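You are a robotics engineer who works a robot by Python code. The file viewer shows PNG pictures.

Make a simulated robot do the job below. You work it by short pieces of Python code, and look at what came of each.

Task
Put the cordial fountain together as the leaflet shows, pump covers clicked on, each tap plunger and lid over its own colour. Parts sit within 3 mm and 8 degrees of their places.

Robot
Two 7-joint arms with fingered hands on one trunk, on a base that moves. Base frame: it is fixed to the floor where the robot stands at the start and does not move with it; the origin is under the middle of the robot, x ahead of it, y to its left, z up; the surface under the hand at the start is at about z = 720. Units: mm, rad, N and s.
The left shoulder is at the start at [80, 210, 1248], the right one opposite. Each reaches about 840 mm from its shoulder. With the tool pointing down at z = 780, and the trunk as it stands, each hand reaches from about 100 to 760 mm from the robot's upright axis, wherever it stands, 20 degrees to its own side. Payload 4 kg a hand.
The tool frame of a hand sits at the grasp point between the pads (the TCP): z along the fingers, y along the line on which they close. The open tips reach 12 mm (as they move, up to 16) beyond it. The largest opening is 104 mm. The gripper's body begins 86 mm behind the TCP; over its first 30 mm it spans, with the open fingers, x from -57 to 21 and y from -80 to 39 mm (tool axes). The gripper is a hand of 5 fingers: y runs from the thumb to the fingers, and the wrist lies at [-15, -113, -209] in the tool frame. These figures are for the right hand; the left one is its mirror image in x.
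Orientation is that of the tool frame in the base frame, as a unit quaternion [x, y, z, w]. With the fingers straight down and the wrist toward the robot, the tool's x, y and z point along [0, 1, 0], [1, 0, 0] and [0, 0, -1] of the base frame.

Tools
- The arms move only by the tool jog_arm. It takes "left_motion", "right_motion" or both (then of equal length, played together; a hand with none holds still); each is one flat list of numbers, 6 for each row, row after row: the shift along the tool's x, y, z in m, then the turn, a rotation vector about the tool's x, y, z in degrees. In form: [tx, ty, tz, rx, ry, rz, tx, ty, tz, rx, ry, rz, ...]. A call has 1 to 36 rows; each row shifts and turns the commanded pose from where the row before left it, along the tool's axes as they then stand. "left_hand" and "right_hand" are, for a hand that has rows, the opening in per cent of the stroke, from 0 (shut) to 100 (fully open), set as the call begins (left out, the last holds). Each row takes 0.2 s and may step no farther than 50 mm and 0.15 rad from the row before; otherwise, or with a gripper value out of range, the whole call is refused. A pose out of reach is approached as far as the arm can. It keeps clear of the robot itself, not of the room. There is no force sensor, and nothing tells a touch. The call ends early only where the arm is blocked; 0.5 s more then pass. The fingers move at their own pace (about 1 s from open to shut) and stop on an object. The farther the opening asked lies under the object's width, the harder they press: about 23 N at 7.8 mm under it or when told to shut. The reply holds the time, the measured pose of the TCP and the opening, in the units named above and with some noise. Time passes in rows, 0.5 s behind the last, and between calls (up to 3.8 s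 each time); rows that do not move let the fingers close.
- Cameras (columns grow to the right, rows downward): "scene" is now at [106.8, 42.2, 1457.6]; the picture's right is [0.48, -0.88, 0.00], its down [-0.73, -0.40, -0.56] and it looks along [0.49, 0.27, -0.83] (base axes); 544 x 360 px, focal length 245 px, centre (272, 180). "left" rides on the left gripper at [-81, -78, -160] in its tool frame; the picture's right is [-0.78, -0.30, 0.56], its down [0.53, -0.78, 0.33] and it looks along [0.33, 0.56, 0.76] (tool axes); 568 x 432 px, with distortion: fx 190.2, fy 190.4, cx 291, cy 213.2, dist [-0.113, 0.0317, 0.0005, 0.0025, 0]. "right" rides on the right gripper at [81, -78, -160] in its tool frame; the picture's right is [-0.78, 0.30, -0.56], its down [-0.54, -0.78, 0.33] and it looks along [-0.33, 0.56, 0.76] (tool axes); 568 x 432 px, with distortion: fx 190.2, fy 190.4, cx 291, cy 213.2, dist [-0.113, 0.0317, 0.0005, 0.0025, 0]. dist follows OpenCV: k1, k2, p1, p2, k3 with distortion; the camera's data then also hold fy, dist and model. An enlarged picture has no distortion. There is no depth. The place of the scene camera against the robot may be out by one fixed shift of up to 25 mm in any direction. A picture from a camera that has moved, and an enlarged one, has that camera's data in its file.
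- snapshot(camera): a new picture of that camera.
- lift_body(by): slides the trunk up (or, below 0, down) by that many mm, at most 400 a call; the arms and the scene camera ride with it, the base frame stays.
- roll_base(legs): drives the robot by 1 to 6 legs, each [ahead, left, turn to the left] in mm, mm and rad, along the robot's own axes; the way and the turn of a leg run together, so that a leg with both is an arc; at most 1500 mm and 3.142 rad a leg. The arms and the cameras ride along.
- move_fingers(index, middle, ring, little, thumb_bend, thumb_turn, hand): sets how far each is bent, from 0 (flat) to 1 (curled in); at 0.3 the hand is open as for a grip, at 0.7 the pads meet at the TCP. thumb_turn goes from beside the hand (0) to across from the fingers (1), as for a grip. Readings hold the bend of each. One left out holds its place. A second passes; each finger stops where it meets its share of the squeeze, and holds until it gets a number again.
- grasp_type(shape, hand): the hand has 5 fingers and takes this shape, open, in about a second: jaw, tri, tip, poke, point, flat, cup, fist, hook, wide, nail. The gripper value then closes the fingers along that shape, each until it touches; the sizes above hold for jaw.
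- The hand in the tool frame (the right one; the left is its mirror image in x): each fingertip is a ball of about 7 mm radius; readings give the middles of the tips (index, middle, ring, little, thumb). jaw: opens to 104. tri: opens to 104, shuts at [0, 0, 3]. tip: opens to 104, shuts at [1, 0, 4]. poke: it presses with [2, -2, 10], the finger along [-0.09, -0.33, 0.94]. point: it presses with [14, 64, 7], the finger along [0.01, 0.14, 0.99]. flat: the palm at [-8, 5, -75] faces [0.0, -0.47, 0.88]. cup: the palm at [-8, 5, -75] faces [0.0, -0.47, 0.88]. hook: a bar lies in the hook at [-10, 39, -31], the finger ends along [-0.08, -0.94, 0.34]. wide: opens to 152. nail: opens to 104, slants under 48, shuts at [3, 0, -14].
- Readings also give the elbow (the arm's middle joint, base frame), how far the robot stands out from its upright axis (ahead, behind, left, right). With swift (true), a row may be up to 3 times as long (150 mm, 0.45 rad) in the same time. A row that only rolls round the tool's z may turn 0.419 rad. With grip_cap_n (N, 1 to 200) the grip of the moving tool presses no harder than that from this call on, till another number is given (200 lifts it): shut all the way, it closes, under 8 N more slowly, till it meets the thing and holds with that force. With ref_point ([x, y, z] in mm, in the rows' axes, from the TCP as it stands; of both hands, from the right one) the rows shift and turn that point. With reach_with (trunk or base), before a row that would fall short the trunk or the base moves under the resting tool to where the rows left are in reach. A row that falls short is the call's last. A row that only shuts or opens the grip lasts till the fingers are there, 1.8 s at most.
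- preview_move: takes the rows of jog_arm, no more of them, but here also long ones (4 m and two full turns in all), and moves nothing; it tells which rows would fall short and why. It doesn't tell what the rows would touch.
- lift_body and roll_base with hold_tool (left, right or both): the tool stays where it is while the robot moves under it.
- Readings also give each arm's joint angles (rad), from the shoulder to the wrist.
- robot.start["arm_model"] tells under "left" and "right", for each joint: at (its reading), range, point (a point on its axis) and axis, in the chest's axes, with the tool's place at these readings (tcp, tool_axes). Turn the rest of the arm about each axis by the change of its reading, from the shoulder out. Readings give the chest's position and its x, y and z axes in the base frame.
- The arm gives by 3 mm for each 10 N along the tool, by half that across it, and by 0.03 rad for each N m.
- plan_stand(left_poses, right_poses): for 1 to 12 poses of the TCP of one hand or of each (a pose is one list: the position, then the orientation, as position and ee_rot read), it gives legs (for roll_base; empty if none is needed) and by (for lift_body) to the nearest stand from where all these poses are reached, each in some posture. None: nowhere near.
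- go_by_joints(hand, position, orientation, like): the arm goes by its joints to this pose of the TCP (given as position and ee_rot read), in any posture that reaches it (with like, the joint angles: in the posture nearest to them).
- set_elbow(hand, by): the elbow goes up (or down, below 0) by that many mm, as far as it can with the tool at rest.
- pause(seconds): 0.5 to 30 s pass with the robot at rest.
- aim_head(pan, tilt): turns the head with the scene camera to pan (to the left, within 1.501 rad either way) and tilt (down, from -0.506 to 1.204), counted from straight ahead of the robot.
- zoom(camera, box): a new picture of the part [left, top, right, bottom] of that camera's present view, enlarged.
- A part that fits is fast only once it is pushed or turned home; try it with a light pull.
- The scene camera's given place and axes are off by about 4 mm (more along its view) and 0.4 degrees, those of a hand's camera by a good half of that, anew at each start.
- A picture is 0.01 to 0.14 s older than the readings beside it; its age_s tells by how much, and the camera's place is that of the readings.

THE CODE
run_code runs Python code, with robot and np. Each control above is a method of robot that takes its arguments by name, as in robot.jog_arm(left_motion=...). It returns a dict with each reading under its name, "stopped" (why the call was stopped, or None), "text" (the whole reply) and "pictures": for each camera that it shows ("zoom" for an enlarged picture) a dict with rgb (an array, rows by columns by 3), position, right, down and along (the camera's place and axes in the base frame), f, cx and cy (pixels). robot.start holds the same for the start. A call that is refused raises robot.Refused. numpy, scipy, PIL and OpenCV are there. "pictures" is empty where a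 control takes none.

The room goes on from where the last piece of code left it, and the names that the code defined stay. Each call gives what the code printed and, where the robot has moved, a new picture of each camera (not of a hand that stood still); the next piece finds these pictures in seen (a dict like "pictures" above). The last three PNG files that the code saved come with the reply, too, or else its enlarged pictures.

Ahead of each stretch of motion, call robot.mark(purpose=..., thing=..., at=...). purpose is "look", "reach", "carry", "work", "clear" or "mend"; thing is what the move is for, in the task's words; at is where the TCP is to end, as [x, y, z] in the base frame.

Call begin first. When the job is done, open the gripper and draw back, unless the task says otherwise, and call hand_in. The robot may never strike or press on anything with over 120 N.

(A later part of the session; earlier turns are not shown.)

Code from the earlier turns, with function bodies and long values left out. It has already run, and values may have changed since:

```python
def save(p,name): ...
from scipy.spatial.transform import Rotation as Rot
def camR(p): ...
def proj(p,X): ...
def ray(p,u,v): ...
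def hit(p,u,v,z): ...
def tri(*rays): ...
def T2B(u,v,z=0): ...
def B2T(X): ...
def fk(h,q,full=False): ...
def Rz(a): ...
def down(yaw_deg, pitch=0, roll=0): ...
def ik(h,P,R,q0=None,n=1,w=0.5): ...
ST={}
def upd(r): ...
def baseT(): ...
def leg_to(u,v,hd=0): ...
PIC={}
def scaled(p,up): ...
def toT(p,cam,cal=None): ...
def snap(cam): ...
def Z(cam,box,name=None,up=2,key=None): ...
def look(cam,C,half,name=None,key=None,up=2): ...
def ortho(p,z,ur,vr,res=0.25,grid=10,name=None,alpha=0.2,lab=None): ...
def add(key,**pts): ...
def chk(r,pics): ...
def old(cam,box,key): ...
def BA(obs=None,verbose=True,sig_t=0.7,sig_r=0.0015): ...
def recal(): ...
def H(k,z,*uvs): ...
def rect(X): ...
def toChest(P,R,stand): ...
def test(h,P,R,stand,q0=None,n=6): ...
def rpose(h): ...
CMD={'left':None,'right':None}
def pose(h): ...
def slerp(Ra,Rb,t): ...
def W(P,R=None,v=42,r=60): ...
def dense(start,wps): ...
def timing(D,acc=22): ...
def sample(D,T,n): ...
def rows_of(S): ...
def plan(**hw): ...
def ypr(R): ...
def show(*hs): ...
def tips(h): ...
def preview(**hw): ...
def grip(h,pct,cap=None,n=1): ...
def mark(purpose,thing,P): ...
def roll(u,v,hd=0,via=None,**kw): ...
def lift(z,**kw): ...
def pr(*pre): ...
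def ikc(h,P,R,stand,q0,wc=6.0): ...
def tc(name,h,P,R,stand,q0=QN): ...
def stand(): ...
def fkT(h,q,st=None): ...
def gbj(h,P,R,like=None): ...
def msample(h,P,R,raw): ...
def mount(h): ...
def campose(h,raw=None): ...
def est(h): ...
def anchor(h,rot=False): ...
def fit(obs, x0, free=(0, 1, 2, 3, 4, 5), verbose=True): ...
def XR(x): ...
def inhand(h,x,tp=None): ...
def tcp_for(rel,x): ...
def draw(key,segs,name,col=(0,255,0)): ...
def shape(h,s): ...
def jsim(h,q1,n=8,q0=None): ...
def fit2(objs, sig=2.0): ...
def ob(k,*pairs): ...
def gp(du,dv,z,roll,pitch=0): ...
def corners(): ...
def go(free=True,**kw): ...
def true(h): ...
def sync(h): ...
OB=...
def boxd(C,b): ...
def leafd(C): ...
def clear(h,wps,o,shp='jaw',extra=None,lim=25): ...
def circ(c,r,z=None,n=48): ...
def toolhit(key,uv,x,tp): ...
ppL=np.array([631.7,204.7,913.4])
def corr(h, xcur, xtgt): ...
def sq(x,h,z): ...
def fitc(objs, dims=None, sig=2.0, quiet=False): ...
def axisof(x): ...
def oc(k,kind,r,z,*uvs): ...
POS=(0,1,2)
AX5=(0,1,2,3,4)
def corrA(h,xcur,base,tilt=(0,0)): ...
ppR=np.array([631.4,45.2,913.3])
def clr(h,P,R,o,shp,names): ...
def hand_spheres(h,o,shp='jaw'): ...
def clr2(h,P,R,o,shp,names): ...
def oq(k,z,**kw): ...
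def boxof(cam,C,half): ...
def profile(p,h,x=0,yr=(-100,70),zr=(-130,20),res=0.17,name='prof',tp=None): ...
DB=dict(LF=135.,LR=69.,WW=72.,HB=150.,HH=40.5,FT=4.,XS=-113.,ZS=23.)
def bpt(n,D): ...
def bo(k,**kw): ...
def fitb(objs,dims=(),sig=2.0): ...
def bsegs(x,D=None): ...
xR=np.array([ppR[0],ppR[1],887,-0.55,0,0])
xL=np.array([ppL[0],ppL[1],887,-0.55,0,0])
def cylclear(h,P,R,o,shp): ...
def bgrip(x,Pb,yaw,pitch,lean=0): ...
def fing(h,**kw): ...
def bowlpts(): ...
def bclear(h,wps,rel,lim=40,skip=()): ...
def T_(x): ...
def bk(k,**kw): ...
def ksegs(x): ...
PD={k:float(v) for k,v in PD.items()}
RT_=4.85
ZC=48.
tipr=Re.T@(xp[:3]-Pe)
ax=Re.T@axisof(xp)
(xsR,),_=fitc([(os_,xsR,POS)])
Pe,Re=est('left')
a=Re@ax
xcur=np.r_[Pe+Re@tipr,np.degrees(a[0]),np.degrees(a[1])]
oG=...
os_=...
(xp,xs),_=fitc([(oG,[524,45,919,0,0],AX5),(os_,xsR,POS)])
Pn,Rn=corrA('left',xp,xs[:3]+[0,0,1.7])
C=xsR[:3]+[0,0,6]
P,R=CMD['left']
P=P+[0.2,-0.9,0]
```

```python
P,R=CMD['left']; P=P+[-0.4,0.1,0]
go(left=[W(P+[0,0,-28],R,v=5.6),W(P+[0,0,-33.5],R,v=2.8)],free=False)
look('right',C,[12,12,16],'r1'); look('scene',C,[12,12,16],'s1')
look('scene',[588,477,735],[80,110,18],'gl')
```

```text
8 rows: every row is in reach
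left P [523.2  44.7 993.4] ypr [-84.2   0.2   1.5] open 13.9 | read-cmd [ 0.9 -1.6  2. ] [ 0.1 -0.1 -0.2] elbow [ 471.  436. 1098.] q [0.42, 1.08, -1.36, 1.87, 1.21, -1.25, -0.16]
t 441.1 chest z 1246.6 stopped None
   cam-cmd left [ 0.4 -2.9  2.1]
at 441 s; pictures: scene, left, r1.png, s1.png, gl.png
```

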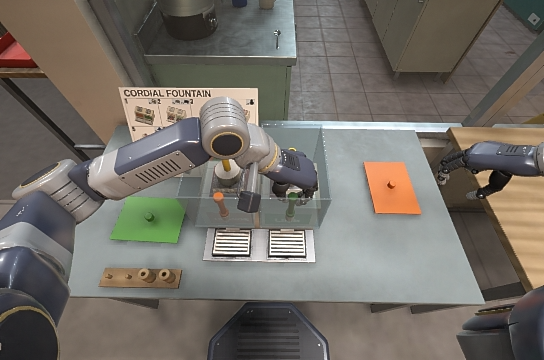

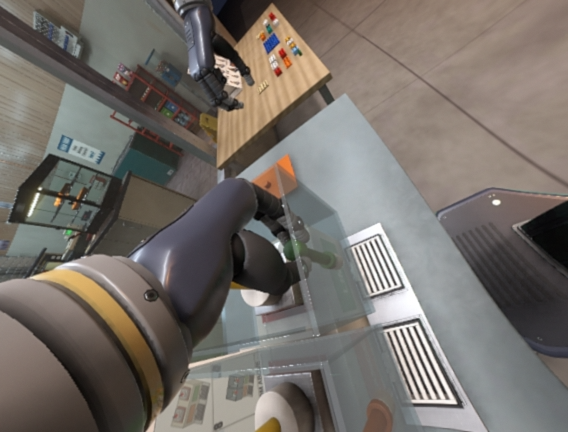

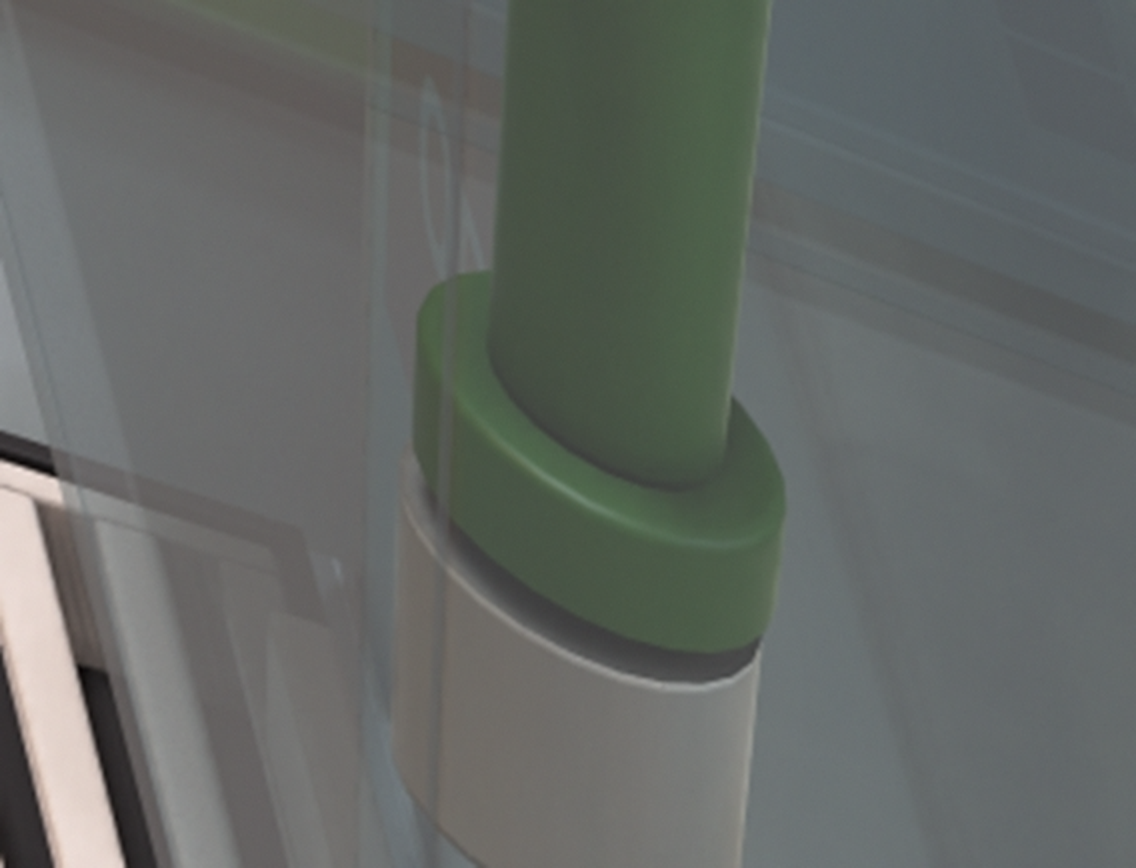

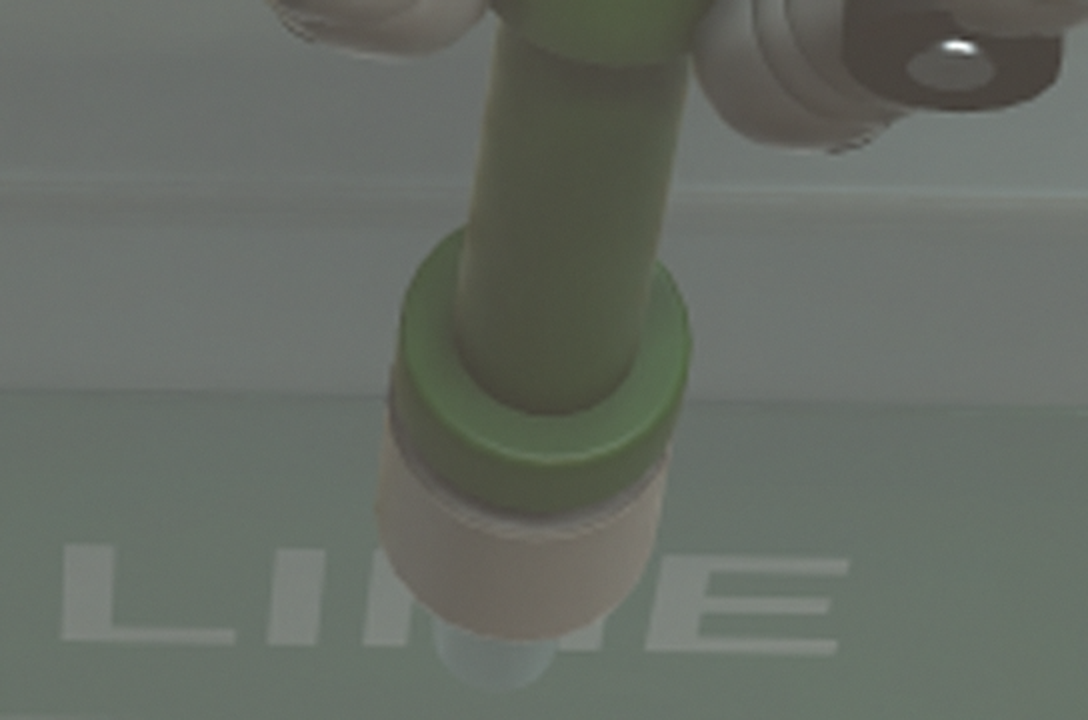

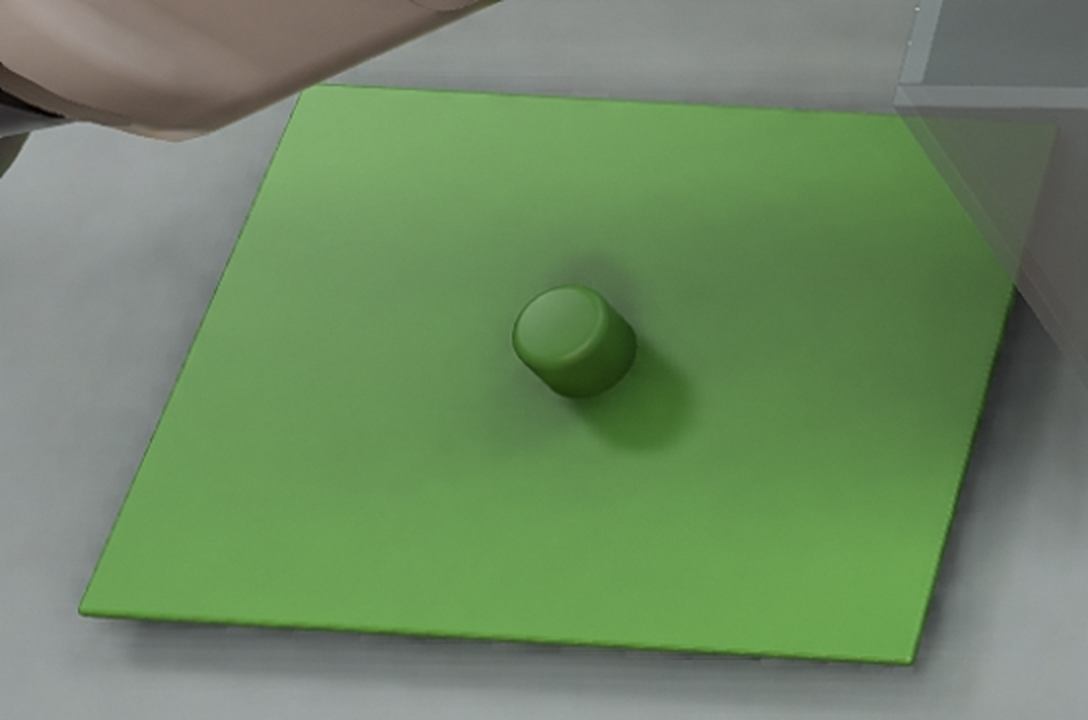

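```python
P,R=CMD['left']
mark('clear','green tap plunger in its seat',P+[3,0,75])
go(left=[W(P+[0,0,-1.3],R,v=1.3),W(P+[0,0,-1.3],R),W(P+[0,0,-1.3],R),W(P+[0,0,-1.3],R)],lg=36,post=2,grip_cap_n=200,free=False)
go(left=[W(P+[1.5,0,18],R,v=9),W(P+[3,0,76],R,v=22)])
look('right',C,[12,12,16],'r1')
look('scene',[717,-320,735],[110,80,18],'ol_s'); look('left',[717,-320,735],[110,80,18],'ol_l')
```

```text
left P [524.3  44.5 991.8] ypr [-84.2   0.1   1.4] open 33.4 | read-cmd [ 2.  -1.8  1.7] [-0.1 -0.1 -0.2] elbow [ 469.  437. 1098.] q [0.43, 1.07, -1.36, 1.87, 1.21, -1.25, -0.16]
t 442.2 chest z 1246.6 stopped None
   cam-cmd left [ 1.9 -2.   1.8]
6 rows: every row is in reach
left P [ 524.8   44.4 1068.4] ypr [-84.2   0.2   1.5] open 36.3 | read-cmd [-0.6 -1.9  1. ] [ 0.1 -0.1 -0.2] elbow [ 495.  424. 1141.] q [0.35, 1.24, -1.18, 1.87, 1.37, -1.38, -0.08]
t 443.8 chest z 1246.4 stopped None
   cam-cmd left [ 0.1 -2.9  0.3]
at 444 s; pictures: scene, left, r1.png, ol_s.png, ol_l.png
```

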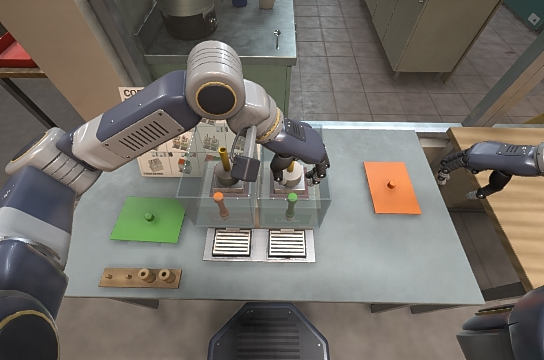

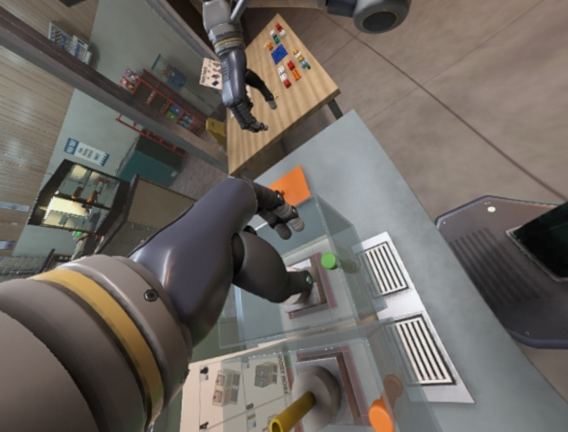

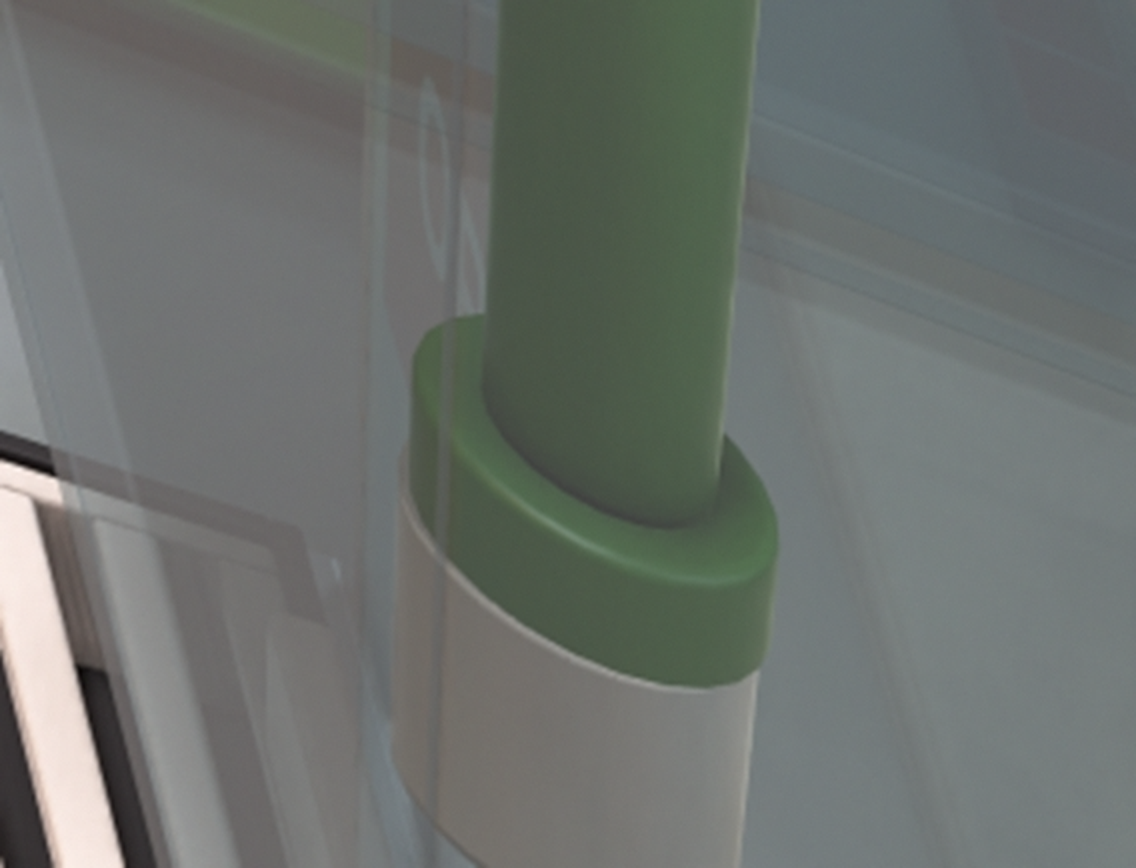

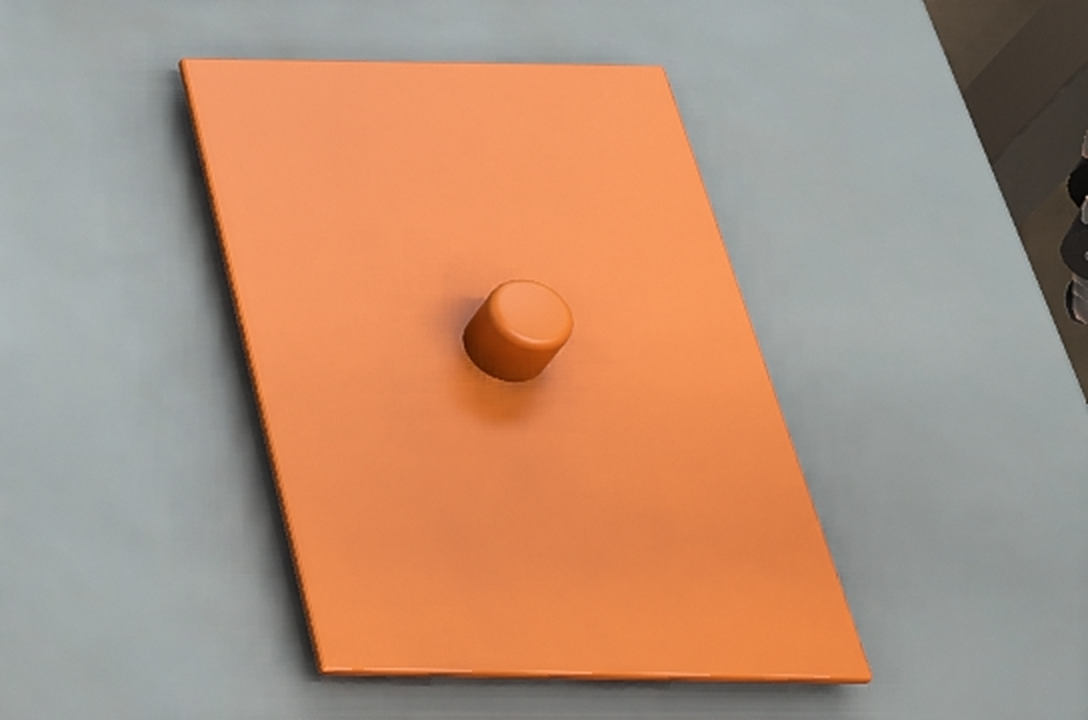

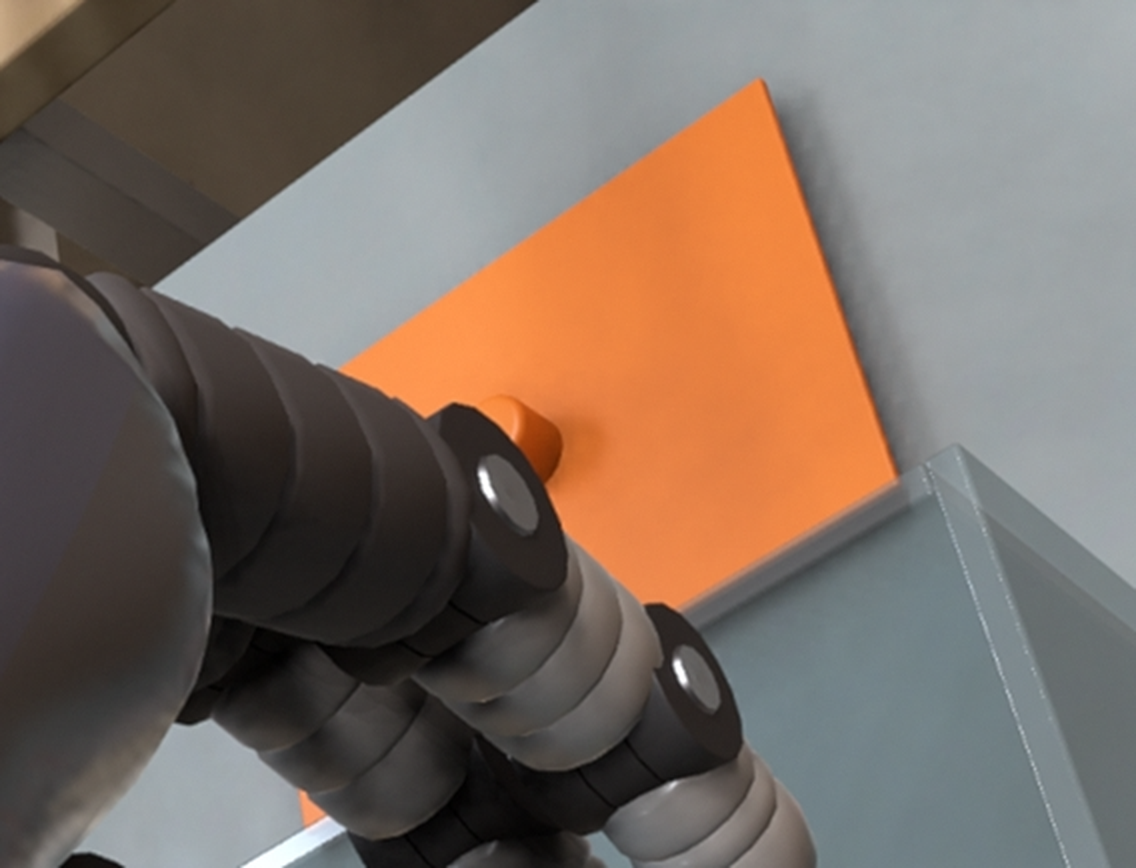

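```python
DB.update(LL=103.5,LW=74.,KH=20.)
_bpt=bpt
def bpt(n,D):
    if n=='knob': return np.array([0,0,D['KH']])
    if n[0]=='l': return np.array([D['LL']*(1 if n[1]=='B' else -1),D['LW']*(1 if n[2]=='L' else -1),-0.5])
    return _bpt(n,D)
def lsegs(x,D=None):
    D=D or DB; p,R=XR(x); S=[[bpt('l'+c,D) for c in('FL','FR','BR','BL','FL')]]
    for z in(0,D['KH']): S.append([[11.5*np.cos(a),11.5*np.sin(a),z] for a in np.linspace(0,6.3,30)])
    return [np.array(s)@R.T+p for s in S]
look('right',[717,-320,735],[110,80,18],'ol_r')
oL=bo('ol_s',lBL=(180,59),lBR=(664,66),lFL=(318,670),lFR=(872,678),knob=(533,312))+bo('ol_l',lFR=(762,78))
# green lid: its +x points to +v, so that a turn of -90 brings it home
oGl=bo('gl',lBR=(301,84),lFR=(1058,126),lBL=(79,609),lFL=(914,660),knob=(558,323))
(xlO,xlG),D=fitb([(oL,[717,-320,730.5,0,0,0],(0,1,3)),(oGl,[588,477,730.5,87,0,0],(0,1,3))],dims=('LL','LW','KH'))
st=stand()
for yw in(5,-10): q=tc('g pick','left',[588,477,745],down(yw),st); tc(' place','left',[599,45,1055],down(yw-88),st)
for yw in(10,20,30): q=tc('o pick','right',[717,-320,745],down(yw),st); tc(' place','right',[599,205,1055],down(yw),st)
tc('view','right',[600,-260,1020],down(72,-15),st,np.array(ST['right_joint angles']))
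```

```text
fit [ 718.6 -320.3  730.5   -0.6    0.     0. ]
fit [588.3 477.6 730.5  87.3   0.    0. ]
{'LL': np.float64(104.3), 'LW': np.float64(74.4), 'KH': np.float64(19.9)}
res [('ol_s', 'lBL', 2), ('ol_s', 'lBR', 2), ('ol_s', 'lFL', 3), ('ol_s', 'lFR', 3), ('ol_s', 'knob', 1), ('ol_l', 'lFR', 0), ('gl', 'lBR', 3), ('gl', 'lFR', 3), ('gl', 'lBL', 3), ('gl', 'lFL', 2), ('gl', 'knob', 0)] shifts {'ol_s': [1.0, 0.4, -0.1], 'ol_l': [-1.0, -0.4, 0.0], 'gl': [-0.0, -0.0, 0.4]}
g pick err 0.0 [0.4, 0.04, 0.24, 1.49, 0.38, -1.0, -0.68] margin 1.00 elbow [234. 301. 945.]
 place err 0.0 [0.36, 1.34, -1.27, 1.59, 1.52, -1.25, -0.29] margin 0.76 elbow [ 503.  429. 1172.]
g pick err 0.0 [0.61, 0.12, 0.1, 1.42, 0.52, -1.15, -1.01] margin 0.86 elbow [251. 315. 945.]
 place err 0.0 [0.31, 1.36, -1.25, 1.46, 1.69, -1.33, -0.63] margin 0.68 elbow [ 510.  416. 1176.]
o pick err 0.0 [0.7, 0.56, -0.23, 0.87, 0.61, -0.95, -0.89] margin 0.83 elbow [ 347. -207.  980.]
 place err 0.1 [-0.01, 1.61, -1.54, 1.65, 0.97, -1.55, 1.49] margin 0.46 elbow [ 541. -126. 1256.]
o pick err 0.0 [0.79, 0.64, -0.4, 0.77, 0.81, -1.0, -1.08] margin 0.73 elbow [ 352. -233.  993.]
 place err 0.1 [0.05, 1.55, -1.49, 1.69, 0.94, -1.48, 1.3] margin 0.53 elbow [ 539. -145. 1238.]
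o pick err 0.0 [0.83, 0.74, -0.57, 0.64, 1.02, -1.03, -1.26] margin 0.60 elbow [ 362. -259. 1012.]
 place err 0.1 [0.1, 1.5, -1.44, 1.7, 0.95, -1.4, 1.08] margin 0.61 elbow [ 536. -161. 1220.]
view err 0.1 [1.39, 1.18, -1.24, 1.32, 2.0, -1.59, -1.33] margin 0.42 elbow [ 273. -386. 1125.]
at 444 s; pictures: ol_r.png
```

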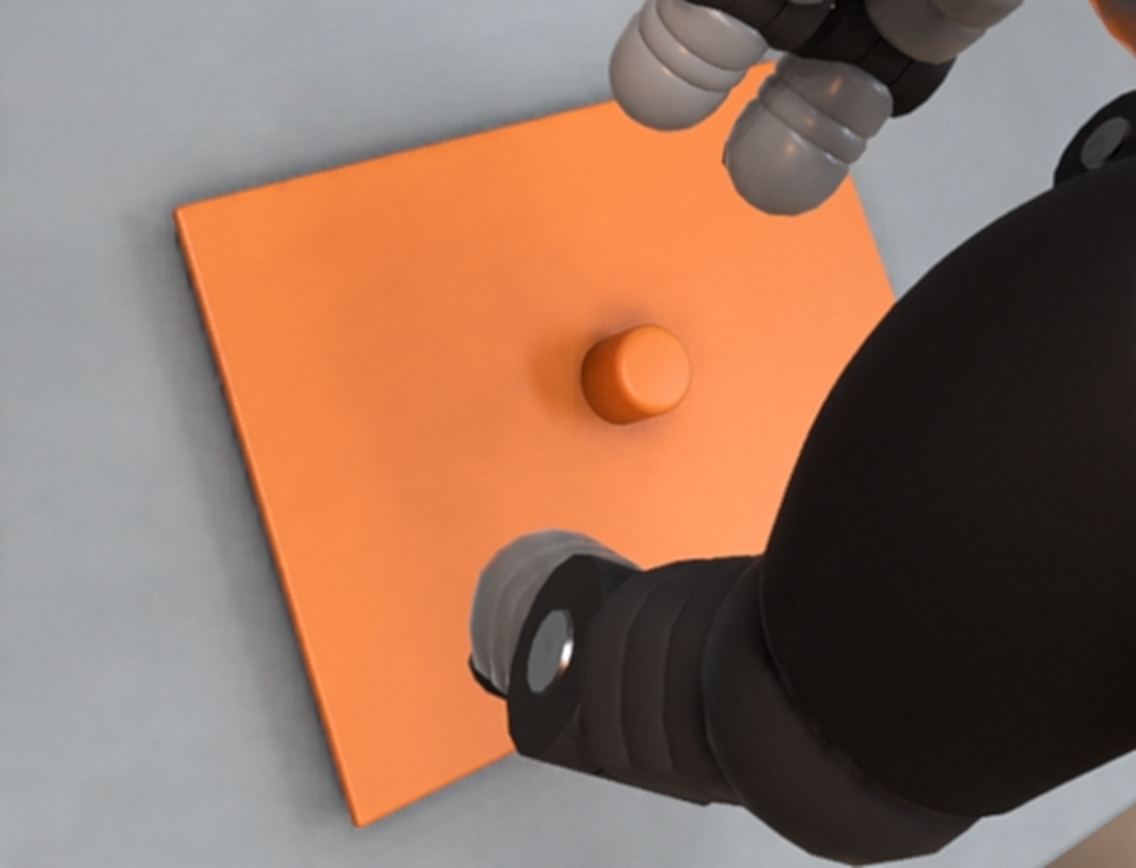

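```python
DB.update({k:float(v) for k,v in D.items()}); OB['plG']=[[513,34,912],[535,56,997]]
P,R=CMD['left']; Rg=down(-8); Pg=xlG[:3]+[0,0,11]-Rg@[0,0,3.3]
wl=[W([535,250,1078],slerp(R,Rg,0.35)),W([570,420,1040],slerp(R,Rg,0.75)),W(Pg+[0,0,130],Rg),W(Pg+[0,0,36],Rg,v=28)]
wr=[W([590,-270,1020],down(70,-15),v=12,r=12)]
clear('left',wl,44,'tri'); clear('right',wr,44,'tri')
mark('reach','green lid',Pg)
go(left=wl,right=wr,lg=44)
look('left',xlG[:3]+[0,0,12],[22,22,18],'l0'); look('scene',xlG[:3]+[0,0,22],[35,35,30],'s0'); look('right',[599,45,1000],[110,80,60],'r0')
```

```text
near bowlR 19 at [525.0, 46.0, 1067.0] part [9.0, 29.0, 4.0]
  near bowlL 17 at [548.0, 311.0, 1064.0] part [-9.0, 29.0, 3.0]
18 rows: every row is in reach
left P [591.4 475.1 784.9] ypr [-8.2  0.3  0.2] open 44.1 | read-cmd [ 3.1 -2.5  4.1] [ 0.2  0.3 -0.2] elbow [187. 441. 983.] q [1.79, 0.49, -1.56, 1.54, 0.77, -0.97, -0.48]
right P [ 590.8 -270.8 1019.1] ypr [ 70.4 -14.9  -0.2] open 43.2 | read-cmd [ 0.8 -0.8 -0.9] [-0.1 -0.2  0.4] elbow [ 290. -346. 1063.] q [1.31, 0.96, -0.87, 1.34, 1.69, -1.82, -1.27]
t 447.7 chest z 1246.1 stopped None
   cam-cmd left [ 1.3 -0.1  2.1]
   cam-cmd right [ 0.9 -0.7 -0.8]
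at 448 s; pictures: scene, right, left, l0.png, s0.png, r0.png
```

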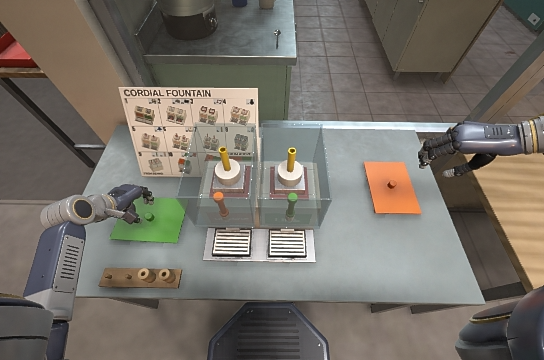

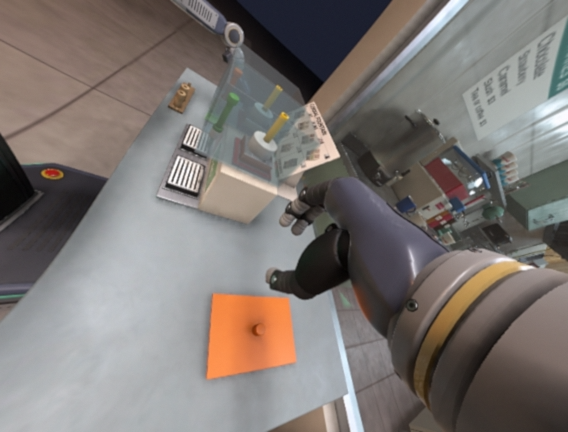

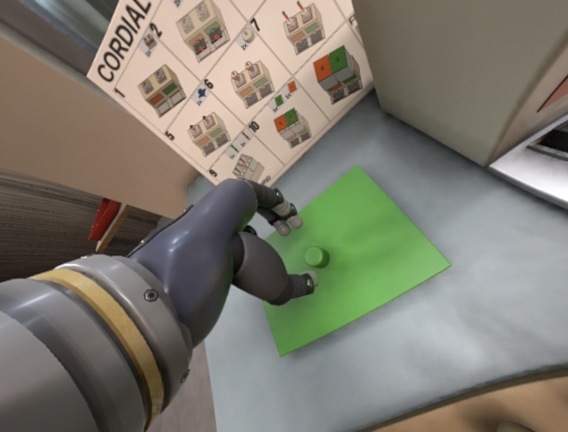

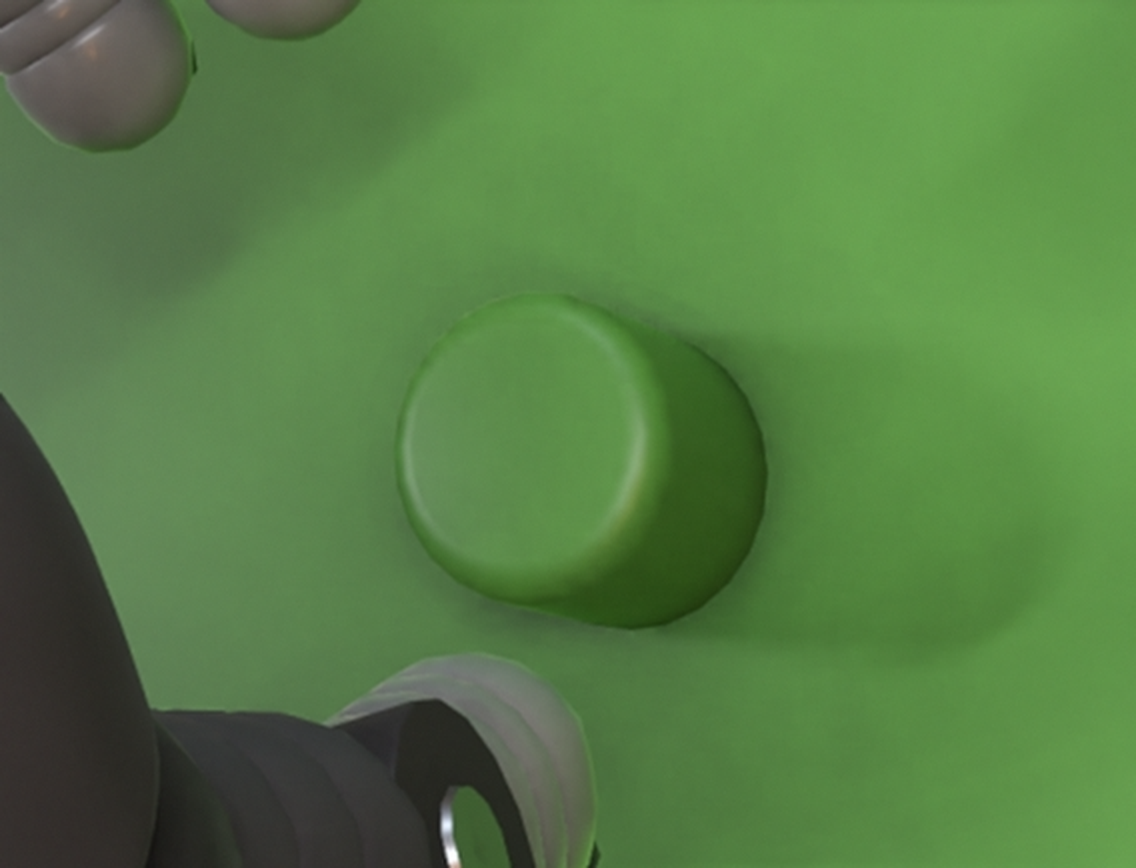

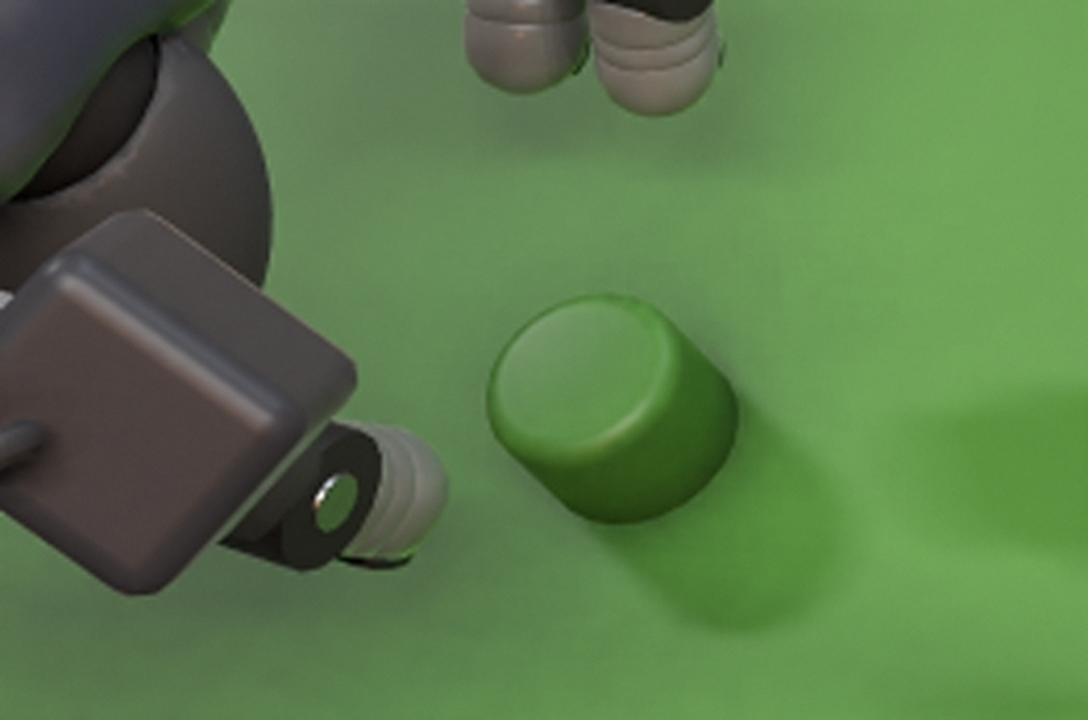

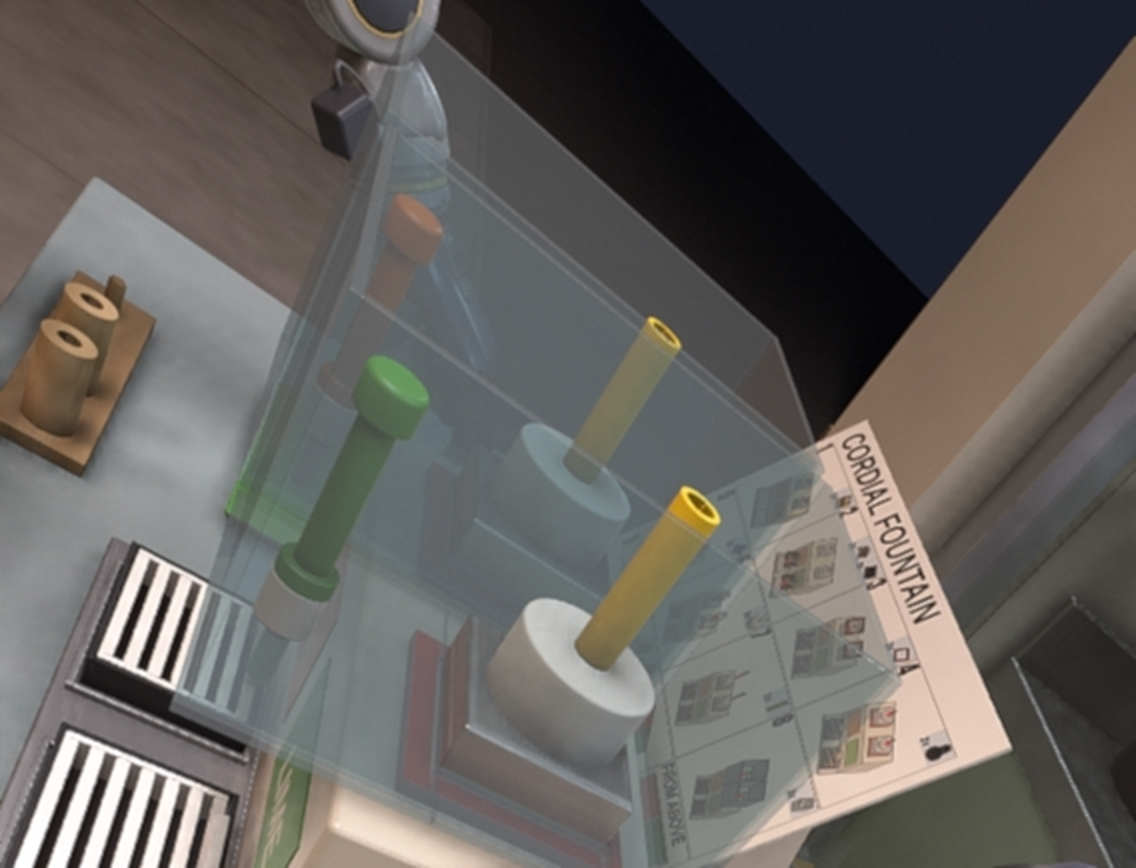

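```python
PIC['bw_r']=PIC['r0']
ok=oc('l0','c','kr',0,(767,475),(735,378),(735,572),(630,629))+oc('l0','c','kr','kh',(396,450),(535,293),(440,340),(440,565))+oc('s0','c','kr',0,(739,410),(700,487),(620,524))+oc('s0','c','kr','kh',(487,400),(605,293),(525,325))
(xk_,),d_=fitc([(ok,[588,477,730.5,0,0],POS)],dict(kr=11.5,kh=19))
Pe,Re=est('left'); print('in tool',Re.T@(xk_[:3]+[0,0,11]-Pe))
P,R=CMD['left']; Pg=xk_[:3]+[0,0,11.5]-Rg@[0,0,3.3]; Pc=Pg+(P-Pe)*0.85
go(left=[W(Pc+[0,0,9],Rg,v=14),W(Pc,Rg,v=5)])
grip('left',0,cap=14,n=4)
look('left',xk_[:3]+[0,0,12],[22,22,18],'l0'); look('scene',xlG[:3]+[0,0,10],[80,110,18],'s0'); look('scene',[599,125,962],[108,158,80],'bw_s')
```

```text
fit [587.9 477.9 730.    0.    0. ]
dims {'kr': 11.9, 'kh': 17.4} res [0, 2, 1, 1, 1, 2, 0, 1, 1, 2, 1, 1, 1, 1] shifts {'l0': [0.5, 0.1, 0.3], 's0': [-0.5, -0.1, -0.3]}
in tool [ 0.9 -2.4 42.8]
5 rows: every row is in reach
left P [588.1 477.5 746.6] ypr [-8.2  0.1  0.2] open 44.1 | read-cmd [ 1.9 -1.4  4.3] [ 0.2  0.1 -0.2] elbow [190. 429. 976.] q [1.8, 0.45, -1.58, 1.44, 0.78, -0.87, -0.57]
t 448.9 chest z 1246.1 stopped None
   cam-cmd left [ 2.2 -0.5  3.7]
left P [587.6 477.5 746.8] ypr [-8.   0.1  0.3] open 16.7 | read-cmd [ 1.5 -1.4  4.5] [ 0.4  0.1 -0. ] elbow [186. 432. 974.] q [1.8, 0.45, -1.58, 1.44, 0.78, -0.87, -0.57]
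t 451.2 chest z 1246.1 stopped None
[[-8.4, 13.8, 4.2], [9.5, 13.4, 4.1], [23.7, -6.8, -63.5], [36.0, -8.1, -68.9], [0.8, -17.1, 3.5]]
at 451 s; pictures: scene, left, l0.png, s0.png, bw_s.png
```

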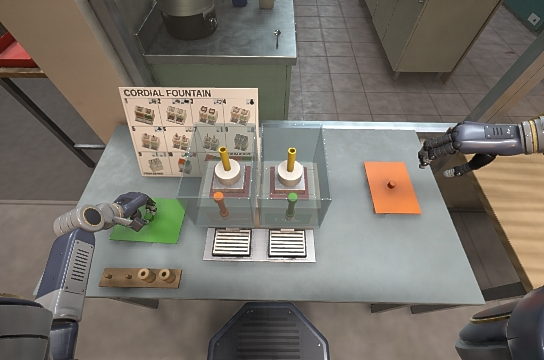

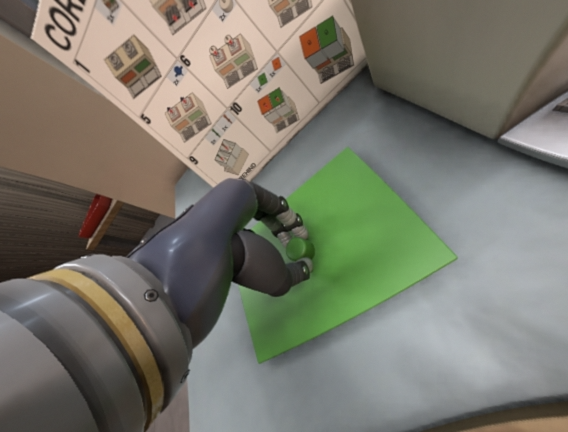

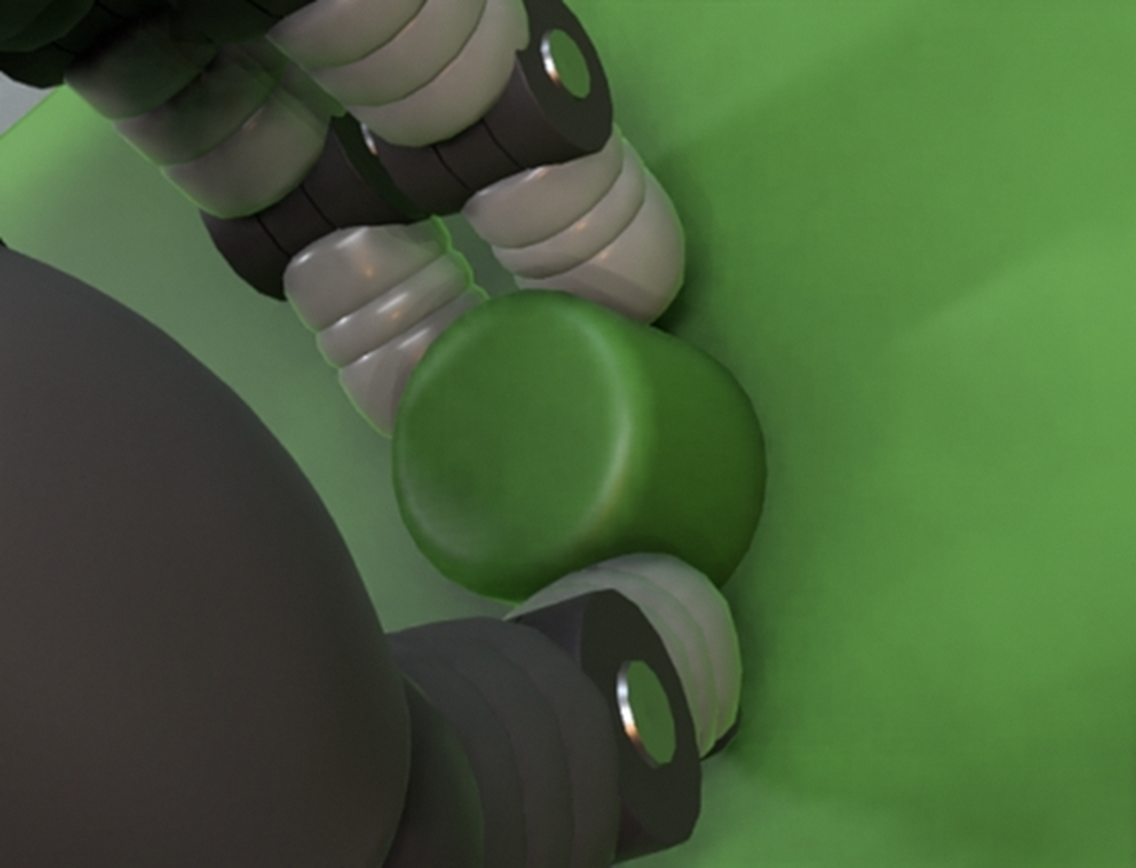

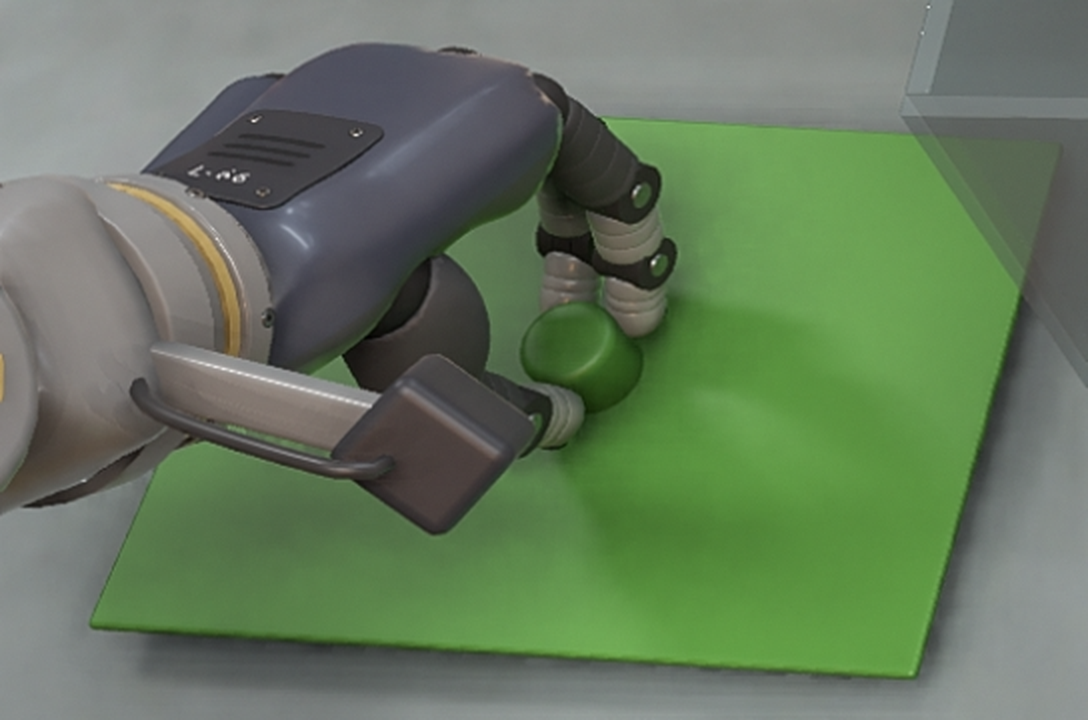

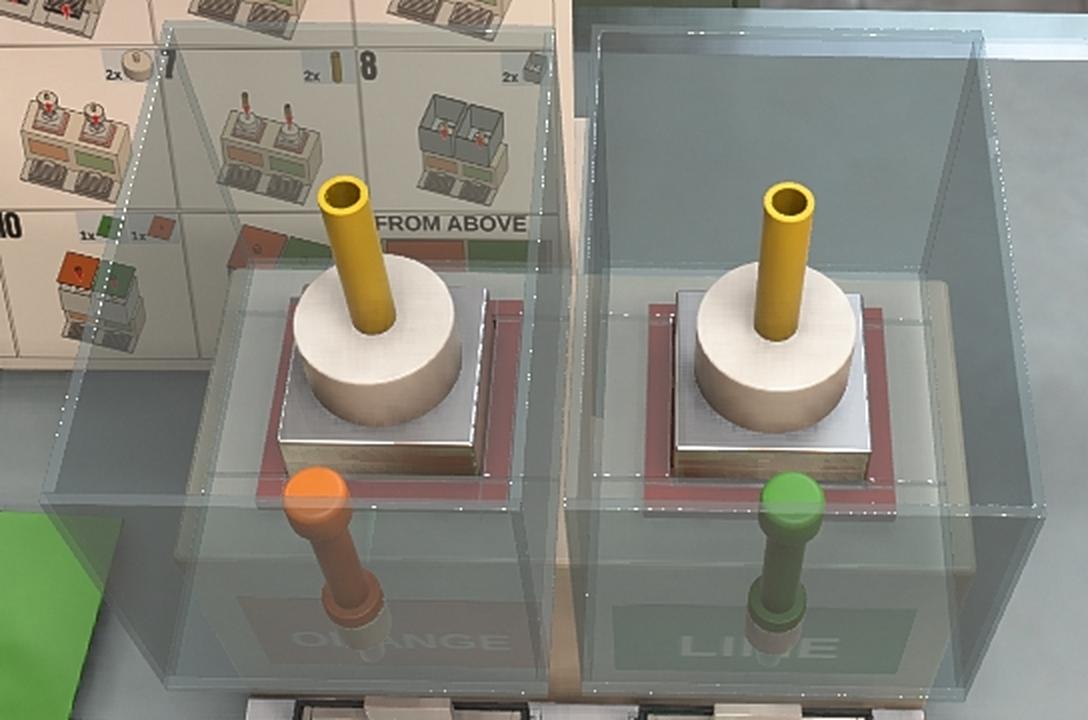

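```python
oBL=bo('bw_s',tBL=(164,20),tBR=(555,27),tFL=(40,502),tFR=(521,511),bFL=(165,690),bFR=(551,696))+bo('bw_r',tBL=(777,336),tFL=(415,14))
oBR=bo('bw_s',tBL=(592,26),tBR=(984,30),tFL=(563,512),tFR=(1048,519),bFL=(581,696),bFR=(965,703))+bo('bw_r',bFR=(170,710),tBR=(897,680),tFR=(345,291))
okL=bk('bw_s',FL=(279,440),FR=(474,443),BR=(489,288)); okR=bk('bw_s',FL=(676,447),FR=(872,451),BL=(678,290),BR=(862,293))+bk('bw_r',FR=(467,719),FL=(471,617),BR=(632,806))
(xbL,xbR,xkL,xkR),_=fitb([(oBL,xL+[0,0,1,0,0,0],(0,1,2,3)),(oBR,xR+[0,0,1,0,0,0],(0,1,2,3)),(okL,[*ppL,-0.55,0,0],(0,1)),(okR,[*ppR,-0.55,0,0],(0,1,2))])
P,R=CMD['left']; xl0=np.array([xk_[0],xk_[1],730.3,87.3,0,0]); rel_l=inhand('left',xl0)
def lidhome(xb,dz=0):
    p,r=XR(xb); return np.r_[p+r@[(DB['LR']-DB['LF'])/2,0,DB['HB']+3+dz],xb[3],0,0]
print(lidhome(xbR))
mark('carry','green lid to the lime bowl',tcp_for(rel_l,lidhome(xbR))[0])
wl=[W(P+[0,0,12],R,v=5),W(P+[0,0,40],R,v=14),W(*tcp_for(rel_l,[588,470,900,60,0,0]),v=32,r=30),W(*tcp_for(rel_l,[590,440,1075,25,0,0]),v=32,r=30)]
go(left=wl)
Pe,Re=est('left'); xq=np.r_[Pe+Re@rel_l[0],Rot.from_matrix(Re@rel_l[1]).as_euler('ZYX',degrees=True)]; print(xq)
for c,k in(('left','l0'),('right','r0')):
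    look(c,xq[:3],[125,120,20],key=k); draw(k,lsegs(xq),k)
```

```text
fit [632.8 204.7 887.9  -0.3   0.    0. ]
fit [631.7  46.  887.3  -0.4   0.    0. ]
fit [633.5 204.4 913.4  -0.6   0.    0. ]
fit [631.7  45.4 914.   -0.6   0.    0. ]
{}
res [('bw_s', 'tBL', 1), ('bw_s', 'tBR', 2), ('bw_s', 'tFL', 1), ('bw_s', 'tFR', 1), ('bw_s', 'bFL', 2), ('bw_s', 'bFR', 2), ('bw_r', 'tBL', 4), ('bw_r', 'tFL', 4), ('bw_s', 'tBL', 1), ('bw_s', 'tBR', 2), ('bw_s', 'tFL', 1), ('bw_s', 'tFR', 1), ('bw_s', 'bFL', 2), ('bw_s', 'bFR', 0), ('bw_r', 'bFR', 4), ('bw_r', 'tBR', 4), ('bw_r', 'tFR', 3), ('bw_s', '.', 0), ('bw_s', '.', 1), ('bw_s', '.', 1), ('bw_s', '.', 0), ('bw_s', '.', 1), ('bw_s', '.', 1), ('bw_s', '.', 1), ('bw_r', '.', 4), ('bw_r', '.', 5), ('bw_r', '.', 2)] shifts {'bw_s': [1.3, 0.2, -0.9], 'bw_r': [-1.3, -0.2, 1.1]}
[ 599.4   46.2 1038.5   -0.4    0.     0. ]
16 rows: every row is in reach
left P [ 592.1  437.7 1091.4] ypr [-70.6   0.2   0.1] open 14.7 | read-cmd [ 2.1 -2.5  0.3] [-0.1  0.2 -0.3] elbow [ 306.  586. 1152.] q [1.26, 1.29, -1.03, 1.5, 1.81, -1.74, -0.96]
t 454.8 chest z 1246.0 stopped None
   cam-cmd left [ 0.6 -3.1 -0.7]
[ 591.1  437.1 1074.7   24.8    0.2    0. ]
at 455 s; pictures: scene, left, l0.png, r0.png
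```

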